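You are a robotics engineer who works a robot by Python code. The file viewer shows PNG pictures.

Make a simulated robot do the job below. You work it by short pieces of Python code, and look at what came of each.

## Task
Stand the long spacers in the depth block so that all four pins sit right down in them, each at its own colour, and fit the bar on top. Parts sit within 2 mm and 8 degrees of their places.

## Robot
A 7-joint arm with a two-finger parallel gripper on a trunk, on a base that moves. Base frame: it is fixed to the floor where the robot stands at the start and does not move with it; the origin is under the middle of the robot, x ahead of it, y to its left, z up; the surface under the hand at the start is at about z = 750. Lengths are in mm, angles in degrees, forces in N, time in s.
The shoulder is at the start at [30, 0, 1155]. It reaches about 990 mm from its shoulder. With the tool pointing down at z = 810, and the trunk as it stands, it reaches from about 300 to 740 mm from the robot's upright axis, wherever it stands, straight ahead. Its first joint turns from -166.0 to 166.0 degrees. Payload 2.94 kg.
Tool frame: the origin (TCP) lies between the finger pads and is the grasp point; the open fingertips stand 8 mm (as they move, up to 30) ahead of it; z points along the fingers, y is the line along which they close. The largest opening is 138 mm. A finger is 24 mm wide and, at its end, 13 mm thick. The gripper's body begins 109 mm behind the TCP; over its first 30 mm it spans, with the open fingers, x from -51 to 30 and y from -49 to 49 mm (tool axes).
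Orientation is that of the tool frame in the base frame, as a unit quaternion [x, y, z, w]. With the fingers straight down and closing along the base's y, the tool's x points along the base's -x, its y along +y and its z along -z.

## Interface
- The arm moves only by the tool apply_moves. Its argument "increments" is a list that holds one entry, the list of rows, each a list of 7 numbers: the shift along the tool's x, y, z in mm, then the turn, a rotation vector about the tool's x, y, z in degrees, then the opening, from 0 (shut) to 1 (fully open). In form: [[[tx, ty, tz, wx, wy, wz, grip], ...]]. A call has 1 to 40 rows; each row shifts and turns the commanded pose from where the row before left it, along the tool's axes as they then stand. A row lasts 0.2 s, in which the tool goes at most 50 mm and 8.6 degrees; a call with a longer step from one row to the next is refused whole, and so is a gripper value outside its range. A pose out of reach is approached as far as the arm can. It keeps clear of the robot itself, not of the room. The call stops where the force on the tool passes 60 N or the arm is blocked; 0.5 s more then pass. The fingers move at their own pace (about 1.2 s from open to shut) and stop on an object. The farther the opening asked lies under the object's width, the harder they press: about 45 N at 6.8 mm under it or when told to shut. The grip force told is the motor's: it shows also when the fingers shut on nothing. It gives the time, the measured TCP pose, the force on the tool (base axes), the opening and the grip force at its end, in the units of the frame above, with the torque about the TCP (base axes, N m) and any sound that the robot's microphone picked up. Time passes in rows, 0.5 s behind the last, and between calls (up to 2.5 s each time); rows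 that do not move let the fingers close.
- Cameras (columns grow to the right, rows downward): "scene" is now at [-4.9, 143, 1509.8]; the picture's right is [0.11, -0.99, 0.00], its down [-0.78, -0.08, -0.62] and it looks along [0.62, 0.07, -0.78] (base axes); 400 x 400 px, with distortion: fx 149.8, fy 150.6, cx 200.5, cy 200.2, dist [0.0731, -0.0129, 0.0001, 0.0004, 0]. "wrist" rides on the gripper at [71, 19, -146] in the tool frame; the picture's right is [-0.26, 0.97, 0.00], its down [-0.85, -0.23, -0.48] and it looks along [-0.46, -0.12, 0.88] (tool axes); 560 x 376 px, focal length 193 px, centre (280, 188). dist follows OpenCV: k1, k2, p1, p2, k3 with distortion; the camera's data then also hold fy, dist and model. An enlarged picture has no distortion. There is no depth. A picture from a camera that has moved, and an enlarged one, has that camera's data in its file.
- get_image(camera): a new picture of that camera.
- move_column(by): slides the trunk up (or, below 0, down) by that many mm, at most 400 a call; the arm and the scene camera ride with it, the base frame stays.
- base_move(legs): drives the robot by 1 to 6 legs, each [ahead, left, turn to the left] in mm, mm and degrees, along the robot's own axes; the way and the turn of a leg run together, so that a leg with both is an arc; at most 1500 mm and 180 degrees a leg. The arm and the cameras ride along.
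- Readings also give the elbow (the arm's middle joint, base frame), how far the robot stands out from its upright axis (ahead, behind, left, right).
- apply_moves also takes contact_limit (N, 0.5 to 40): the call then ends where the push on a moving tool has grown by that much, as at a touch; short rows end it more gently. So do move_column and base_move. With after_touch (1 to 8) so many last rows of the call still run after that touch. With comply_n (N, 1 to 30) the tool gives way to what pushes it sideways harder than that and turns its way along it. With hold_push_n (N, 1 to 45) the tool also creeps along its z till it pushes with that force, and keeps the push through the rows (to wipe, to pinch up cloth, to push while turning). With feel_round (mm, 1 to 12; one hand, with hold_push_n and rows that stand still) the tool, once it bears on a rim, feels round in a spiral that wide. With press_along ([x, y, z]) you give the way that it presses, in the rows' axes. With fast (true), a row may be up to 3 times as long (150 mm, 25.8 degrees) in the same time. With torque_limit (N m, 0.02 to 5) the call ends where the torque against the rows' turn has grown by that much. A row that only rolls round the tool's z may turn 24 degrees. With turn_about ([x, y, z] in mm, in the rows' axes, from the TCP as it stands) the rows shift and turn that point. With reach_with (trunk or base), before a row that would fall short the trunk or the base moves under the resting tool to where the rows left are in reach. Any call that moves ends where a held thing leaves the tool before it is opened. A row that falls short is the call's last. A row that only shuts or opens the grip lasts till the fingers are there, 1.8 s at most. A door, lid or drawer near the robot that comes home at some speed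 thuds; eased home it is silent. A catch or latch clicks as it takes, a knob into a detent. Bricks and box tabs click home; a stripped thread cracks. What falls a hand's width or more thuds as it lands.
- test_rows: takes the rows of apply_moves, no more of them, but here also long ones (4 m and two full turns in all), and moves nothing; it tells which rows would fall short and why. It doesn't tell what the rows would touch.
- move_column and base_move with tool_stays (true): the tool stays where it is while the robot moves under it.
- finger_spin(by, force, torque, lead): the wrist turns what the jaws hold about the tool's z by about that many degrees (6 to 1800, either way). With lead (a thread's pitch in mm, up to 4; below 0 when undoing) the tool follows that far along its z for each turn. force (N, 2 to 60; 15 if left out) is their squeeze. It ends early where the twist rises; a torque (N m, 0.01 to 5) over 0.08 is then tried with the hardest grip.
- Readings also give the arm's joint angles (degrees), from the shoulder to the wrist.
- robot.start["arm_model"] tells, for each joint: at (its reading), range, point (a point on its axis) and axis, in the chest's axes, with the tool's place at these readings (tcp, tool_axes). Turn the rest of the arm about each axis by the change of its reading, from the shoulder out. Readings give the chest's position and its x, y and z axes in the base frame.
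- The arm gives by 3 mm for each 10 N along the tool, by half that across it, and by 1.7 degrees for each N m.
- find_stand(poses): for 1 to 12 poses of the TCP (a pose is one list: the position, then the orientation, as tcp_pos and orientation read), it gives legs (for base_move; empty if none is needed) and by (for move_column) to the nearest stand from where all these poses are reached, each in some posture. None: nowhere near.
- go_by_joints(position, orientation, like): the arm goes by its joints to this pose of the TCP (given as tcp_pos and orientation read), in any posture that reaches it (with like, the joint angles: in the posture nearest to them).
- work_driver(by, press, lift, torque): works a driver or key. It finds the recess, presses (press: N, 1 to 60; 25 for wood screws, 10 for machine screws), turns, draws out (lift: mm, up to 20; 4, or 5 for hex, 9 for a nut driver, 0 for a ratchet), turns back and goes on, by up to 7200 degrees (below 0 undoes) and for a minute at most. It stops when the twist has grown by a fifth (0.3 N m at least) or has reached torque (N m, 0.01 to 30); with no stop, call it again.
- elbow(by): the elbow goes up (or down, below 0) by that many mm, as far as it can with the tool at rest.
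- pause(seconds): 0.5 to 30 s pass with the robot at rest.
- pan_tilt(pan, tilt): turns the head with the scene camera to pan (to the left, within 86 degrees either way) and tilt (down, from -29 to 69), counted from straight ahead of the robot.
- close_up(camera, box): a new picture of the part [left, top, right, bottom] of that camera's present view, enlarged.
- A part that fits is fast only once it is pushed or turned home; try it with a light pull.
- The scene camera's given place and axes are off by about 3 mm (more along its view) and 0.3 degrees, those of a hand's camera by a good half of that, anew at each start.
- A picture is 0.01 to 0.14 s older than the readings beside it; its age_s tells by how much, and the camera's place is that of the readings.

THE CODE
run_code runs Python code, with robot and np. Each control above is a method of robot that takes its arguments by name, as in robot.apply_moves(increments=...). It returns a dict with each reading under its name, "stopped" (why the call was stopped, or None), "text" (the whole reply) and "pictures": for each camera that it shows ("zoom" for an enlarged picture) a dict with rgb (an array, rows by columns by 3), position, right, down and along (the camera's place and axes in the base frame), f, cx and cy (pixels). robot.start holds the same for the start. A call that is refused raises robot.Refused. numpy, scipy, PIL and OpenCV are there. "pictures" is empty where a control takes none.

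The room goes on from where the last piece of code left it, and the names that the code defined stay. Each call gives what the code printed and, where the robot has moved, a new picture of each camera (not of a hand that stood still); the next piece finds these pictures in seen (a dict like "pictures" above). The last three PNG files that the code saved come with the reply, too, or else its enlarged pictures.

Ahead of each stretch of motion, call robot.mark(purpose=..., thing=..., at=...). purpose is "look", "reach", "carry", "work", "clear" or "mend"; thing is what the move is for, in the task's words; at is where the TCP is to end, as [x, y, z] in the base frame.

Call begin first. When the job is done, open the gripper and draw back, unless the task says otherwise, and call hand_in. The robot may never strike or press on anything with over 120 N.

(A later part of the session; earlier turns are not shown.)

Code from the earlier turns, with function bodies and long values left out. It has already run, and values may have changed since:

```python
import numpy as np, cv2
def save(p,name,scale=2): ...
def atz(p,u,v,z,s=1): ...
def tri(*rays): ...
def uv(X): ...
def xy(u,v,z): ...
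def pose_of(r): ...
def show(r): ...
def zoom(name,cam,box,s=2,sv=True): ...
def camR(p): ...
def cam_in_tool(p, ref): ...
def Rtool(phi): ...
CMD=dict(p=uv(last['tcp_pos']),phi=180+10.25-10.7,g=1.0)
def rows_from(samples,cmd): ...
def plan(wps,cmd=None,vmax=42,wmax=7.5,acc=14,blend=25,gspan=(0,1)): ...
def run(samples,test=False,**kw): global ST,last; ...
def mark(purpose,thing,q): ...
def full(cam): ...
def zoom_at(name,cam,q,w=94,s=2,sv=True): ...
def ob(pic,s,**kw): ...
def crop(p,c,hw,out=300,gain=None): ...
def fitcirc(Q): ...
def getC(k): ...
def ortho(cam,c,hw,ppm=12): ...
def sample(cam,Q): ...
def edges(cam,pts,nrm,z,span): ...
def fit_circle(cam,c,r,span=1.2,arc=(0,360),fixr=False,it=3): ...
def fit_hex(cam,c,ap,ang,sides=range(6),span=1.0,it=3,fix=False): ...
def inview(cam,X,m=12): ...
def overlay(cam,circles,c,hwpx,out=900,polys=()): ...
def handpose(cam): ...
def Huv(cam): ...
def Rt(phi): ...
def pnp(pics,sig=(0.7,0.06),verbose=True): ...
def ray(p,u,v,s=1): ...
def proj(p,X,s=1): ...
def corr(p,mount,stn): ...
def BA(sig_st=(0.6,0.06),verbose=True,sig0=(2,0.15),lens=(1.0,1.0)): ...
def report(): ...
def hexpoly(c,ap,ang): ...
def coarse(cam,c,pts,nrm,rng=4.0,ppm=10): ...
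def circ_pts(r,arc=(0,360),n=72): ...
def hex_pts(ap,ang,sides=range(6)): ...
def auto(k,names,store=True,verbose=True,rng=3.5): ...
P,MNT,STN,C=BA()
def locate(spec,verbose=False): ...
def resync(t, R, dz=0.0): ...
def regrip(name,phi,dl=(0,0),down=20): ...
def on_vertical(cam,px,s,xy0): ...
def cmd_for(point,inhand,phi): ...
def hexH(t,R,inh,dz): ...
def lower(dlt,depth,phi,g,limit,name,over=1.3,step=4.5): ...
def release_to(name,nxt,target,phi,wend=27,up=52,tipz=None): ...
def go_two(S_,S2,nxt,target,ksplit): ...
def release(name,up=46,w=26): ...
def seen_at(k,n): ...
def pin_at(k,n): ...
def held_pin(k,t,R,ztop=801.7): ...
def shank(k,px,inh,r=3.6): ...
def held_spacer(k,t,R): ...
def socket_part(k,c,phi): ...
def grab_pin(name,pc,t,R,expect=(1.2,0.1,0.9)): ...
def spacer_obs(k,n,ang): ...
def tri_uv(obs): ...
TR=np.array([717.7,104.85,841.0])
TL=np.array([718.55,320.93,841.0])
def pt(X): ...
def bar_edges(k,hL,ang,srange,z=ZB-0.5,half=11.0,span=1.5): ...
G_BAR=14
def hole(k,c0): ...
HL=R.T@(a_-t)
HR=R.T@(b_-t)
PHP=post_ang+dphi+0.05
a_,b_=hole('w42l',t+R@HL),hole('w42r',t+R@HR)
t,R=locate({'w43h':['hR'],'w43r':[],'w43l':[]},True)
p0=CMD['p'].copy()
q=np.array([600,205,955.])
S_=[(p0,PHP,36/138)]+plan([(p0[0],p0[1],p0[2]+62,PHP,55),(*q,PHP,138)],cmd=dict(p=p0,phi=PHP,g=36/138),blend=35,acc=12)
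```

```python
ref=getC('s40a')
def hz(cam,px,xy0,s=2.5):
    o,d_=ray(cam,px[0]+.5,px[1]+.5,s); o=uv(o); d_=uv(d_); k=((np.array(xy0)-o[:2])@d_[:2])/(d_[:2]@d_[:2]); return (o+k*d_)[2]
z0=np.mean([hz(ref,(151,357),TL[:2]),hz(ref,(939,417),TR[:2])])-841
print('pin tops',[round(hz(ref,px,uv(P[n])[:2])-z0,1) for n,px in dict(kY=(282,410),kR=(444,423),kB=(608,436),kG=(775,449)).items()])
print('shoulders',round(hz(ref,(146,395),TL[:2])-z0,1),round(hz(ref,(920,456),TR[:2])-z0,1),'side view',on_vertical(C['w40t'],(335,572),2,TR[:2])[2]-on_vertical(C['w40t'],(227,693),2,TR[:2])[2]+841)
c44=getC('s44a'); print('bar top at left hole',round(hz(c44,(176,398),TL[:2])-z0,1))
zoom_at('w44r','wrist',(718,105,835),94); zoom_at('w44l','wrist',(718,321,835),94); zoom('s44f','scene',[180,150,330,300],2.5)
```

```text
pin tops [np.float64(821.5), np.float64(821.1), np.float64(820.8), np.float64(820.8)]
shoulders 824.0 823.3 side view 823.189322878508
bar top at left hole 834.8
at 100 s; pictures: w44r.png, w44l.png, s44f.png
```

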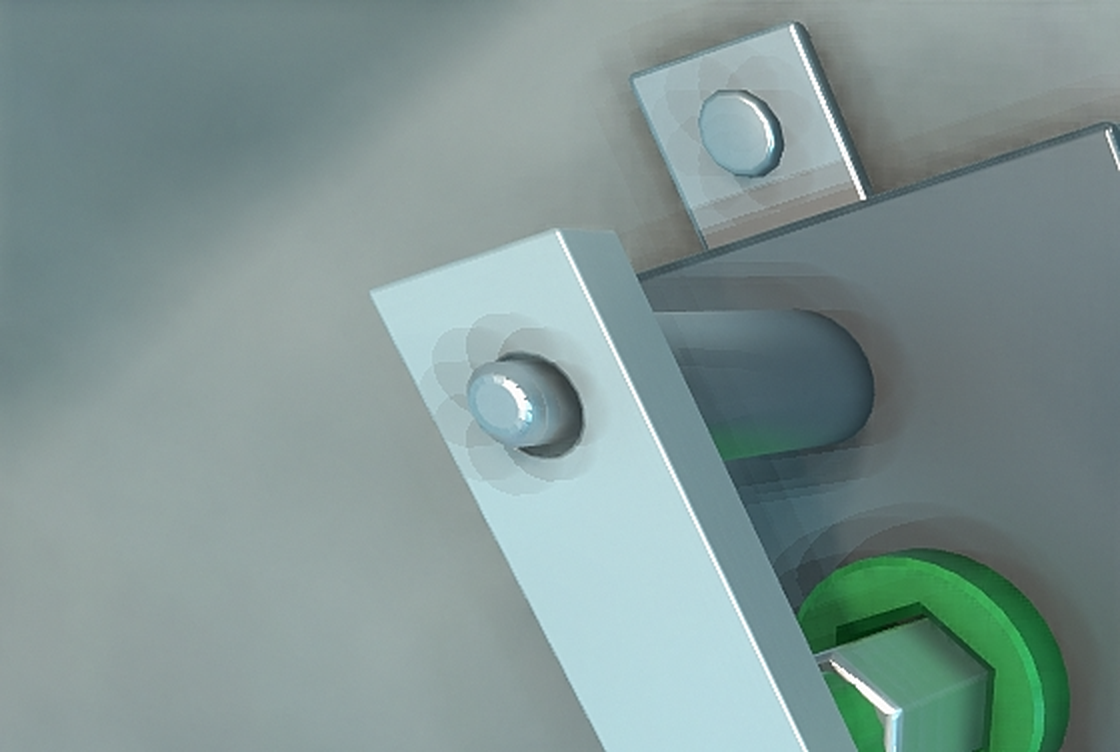

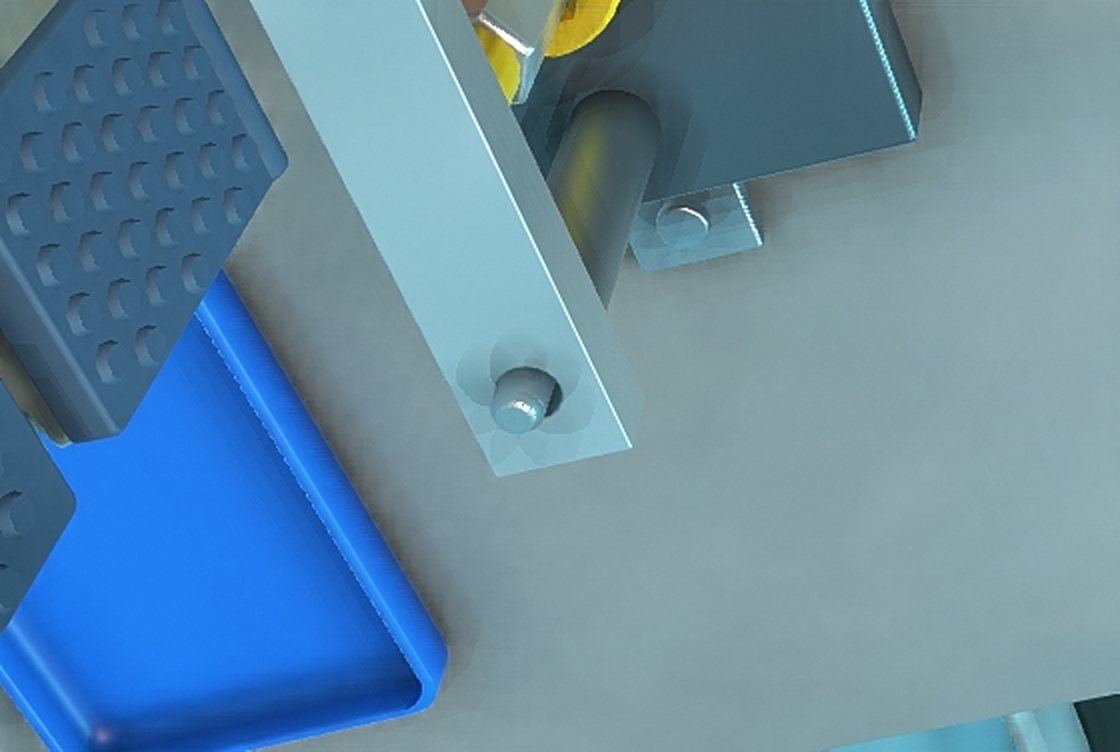

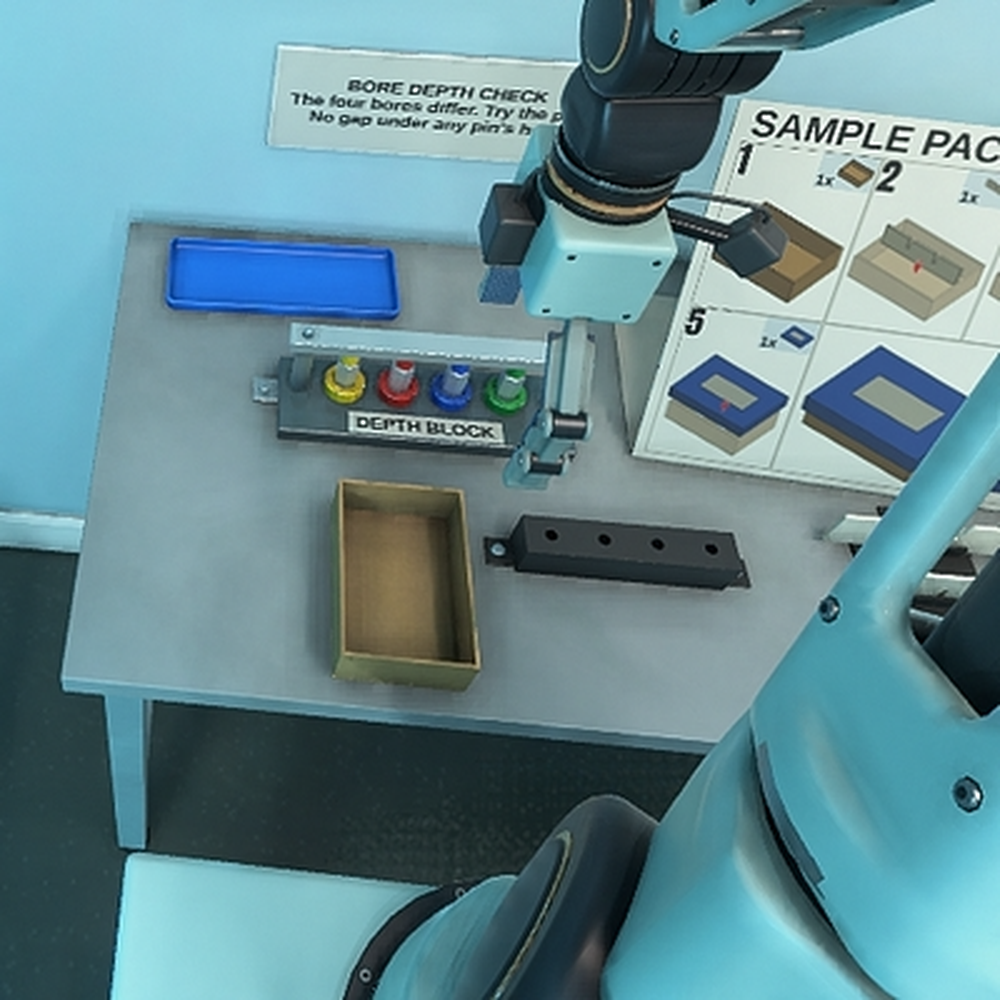

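Request:
hand_in()

```text
Handed in.
```

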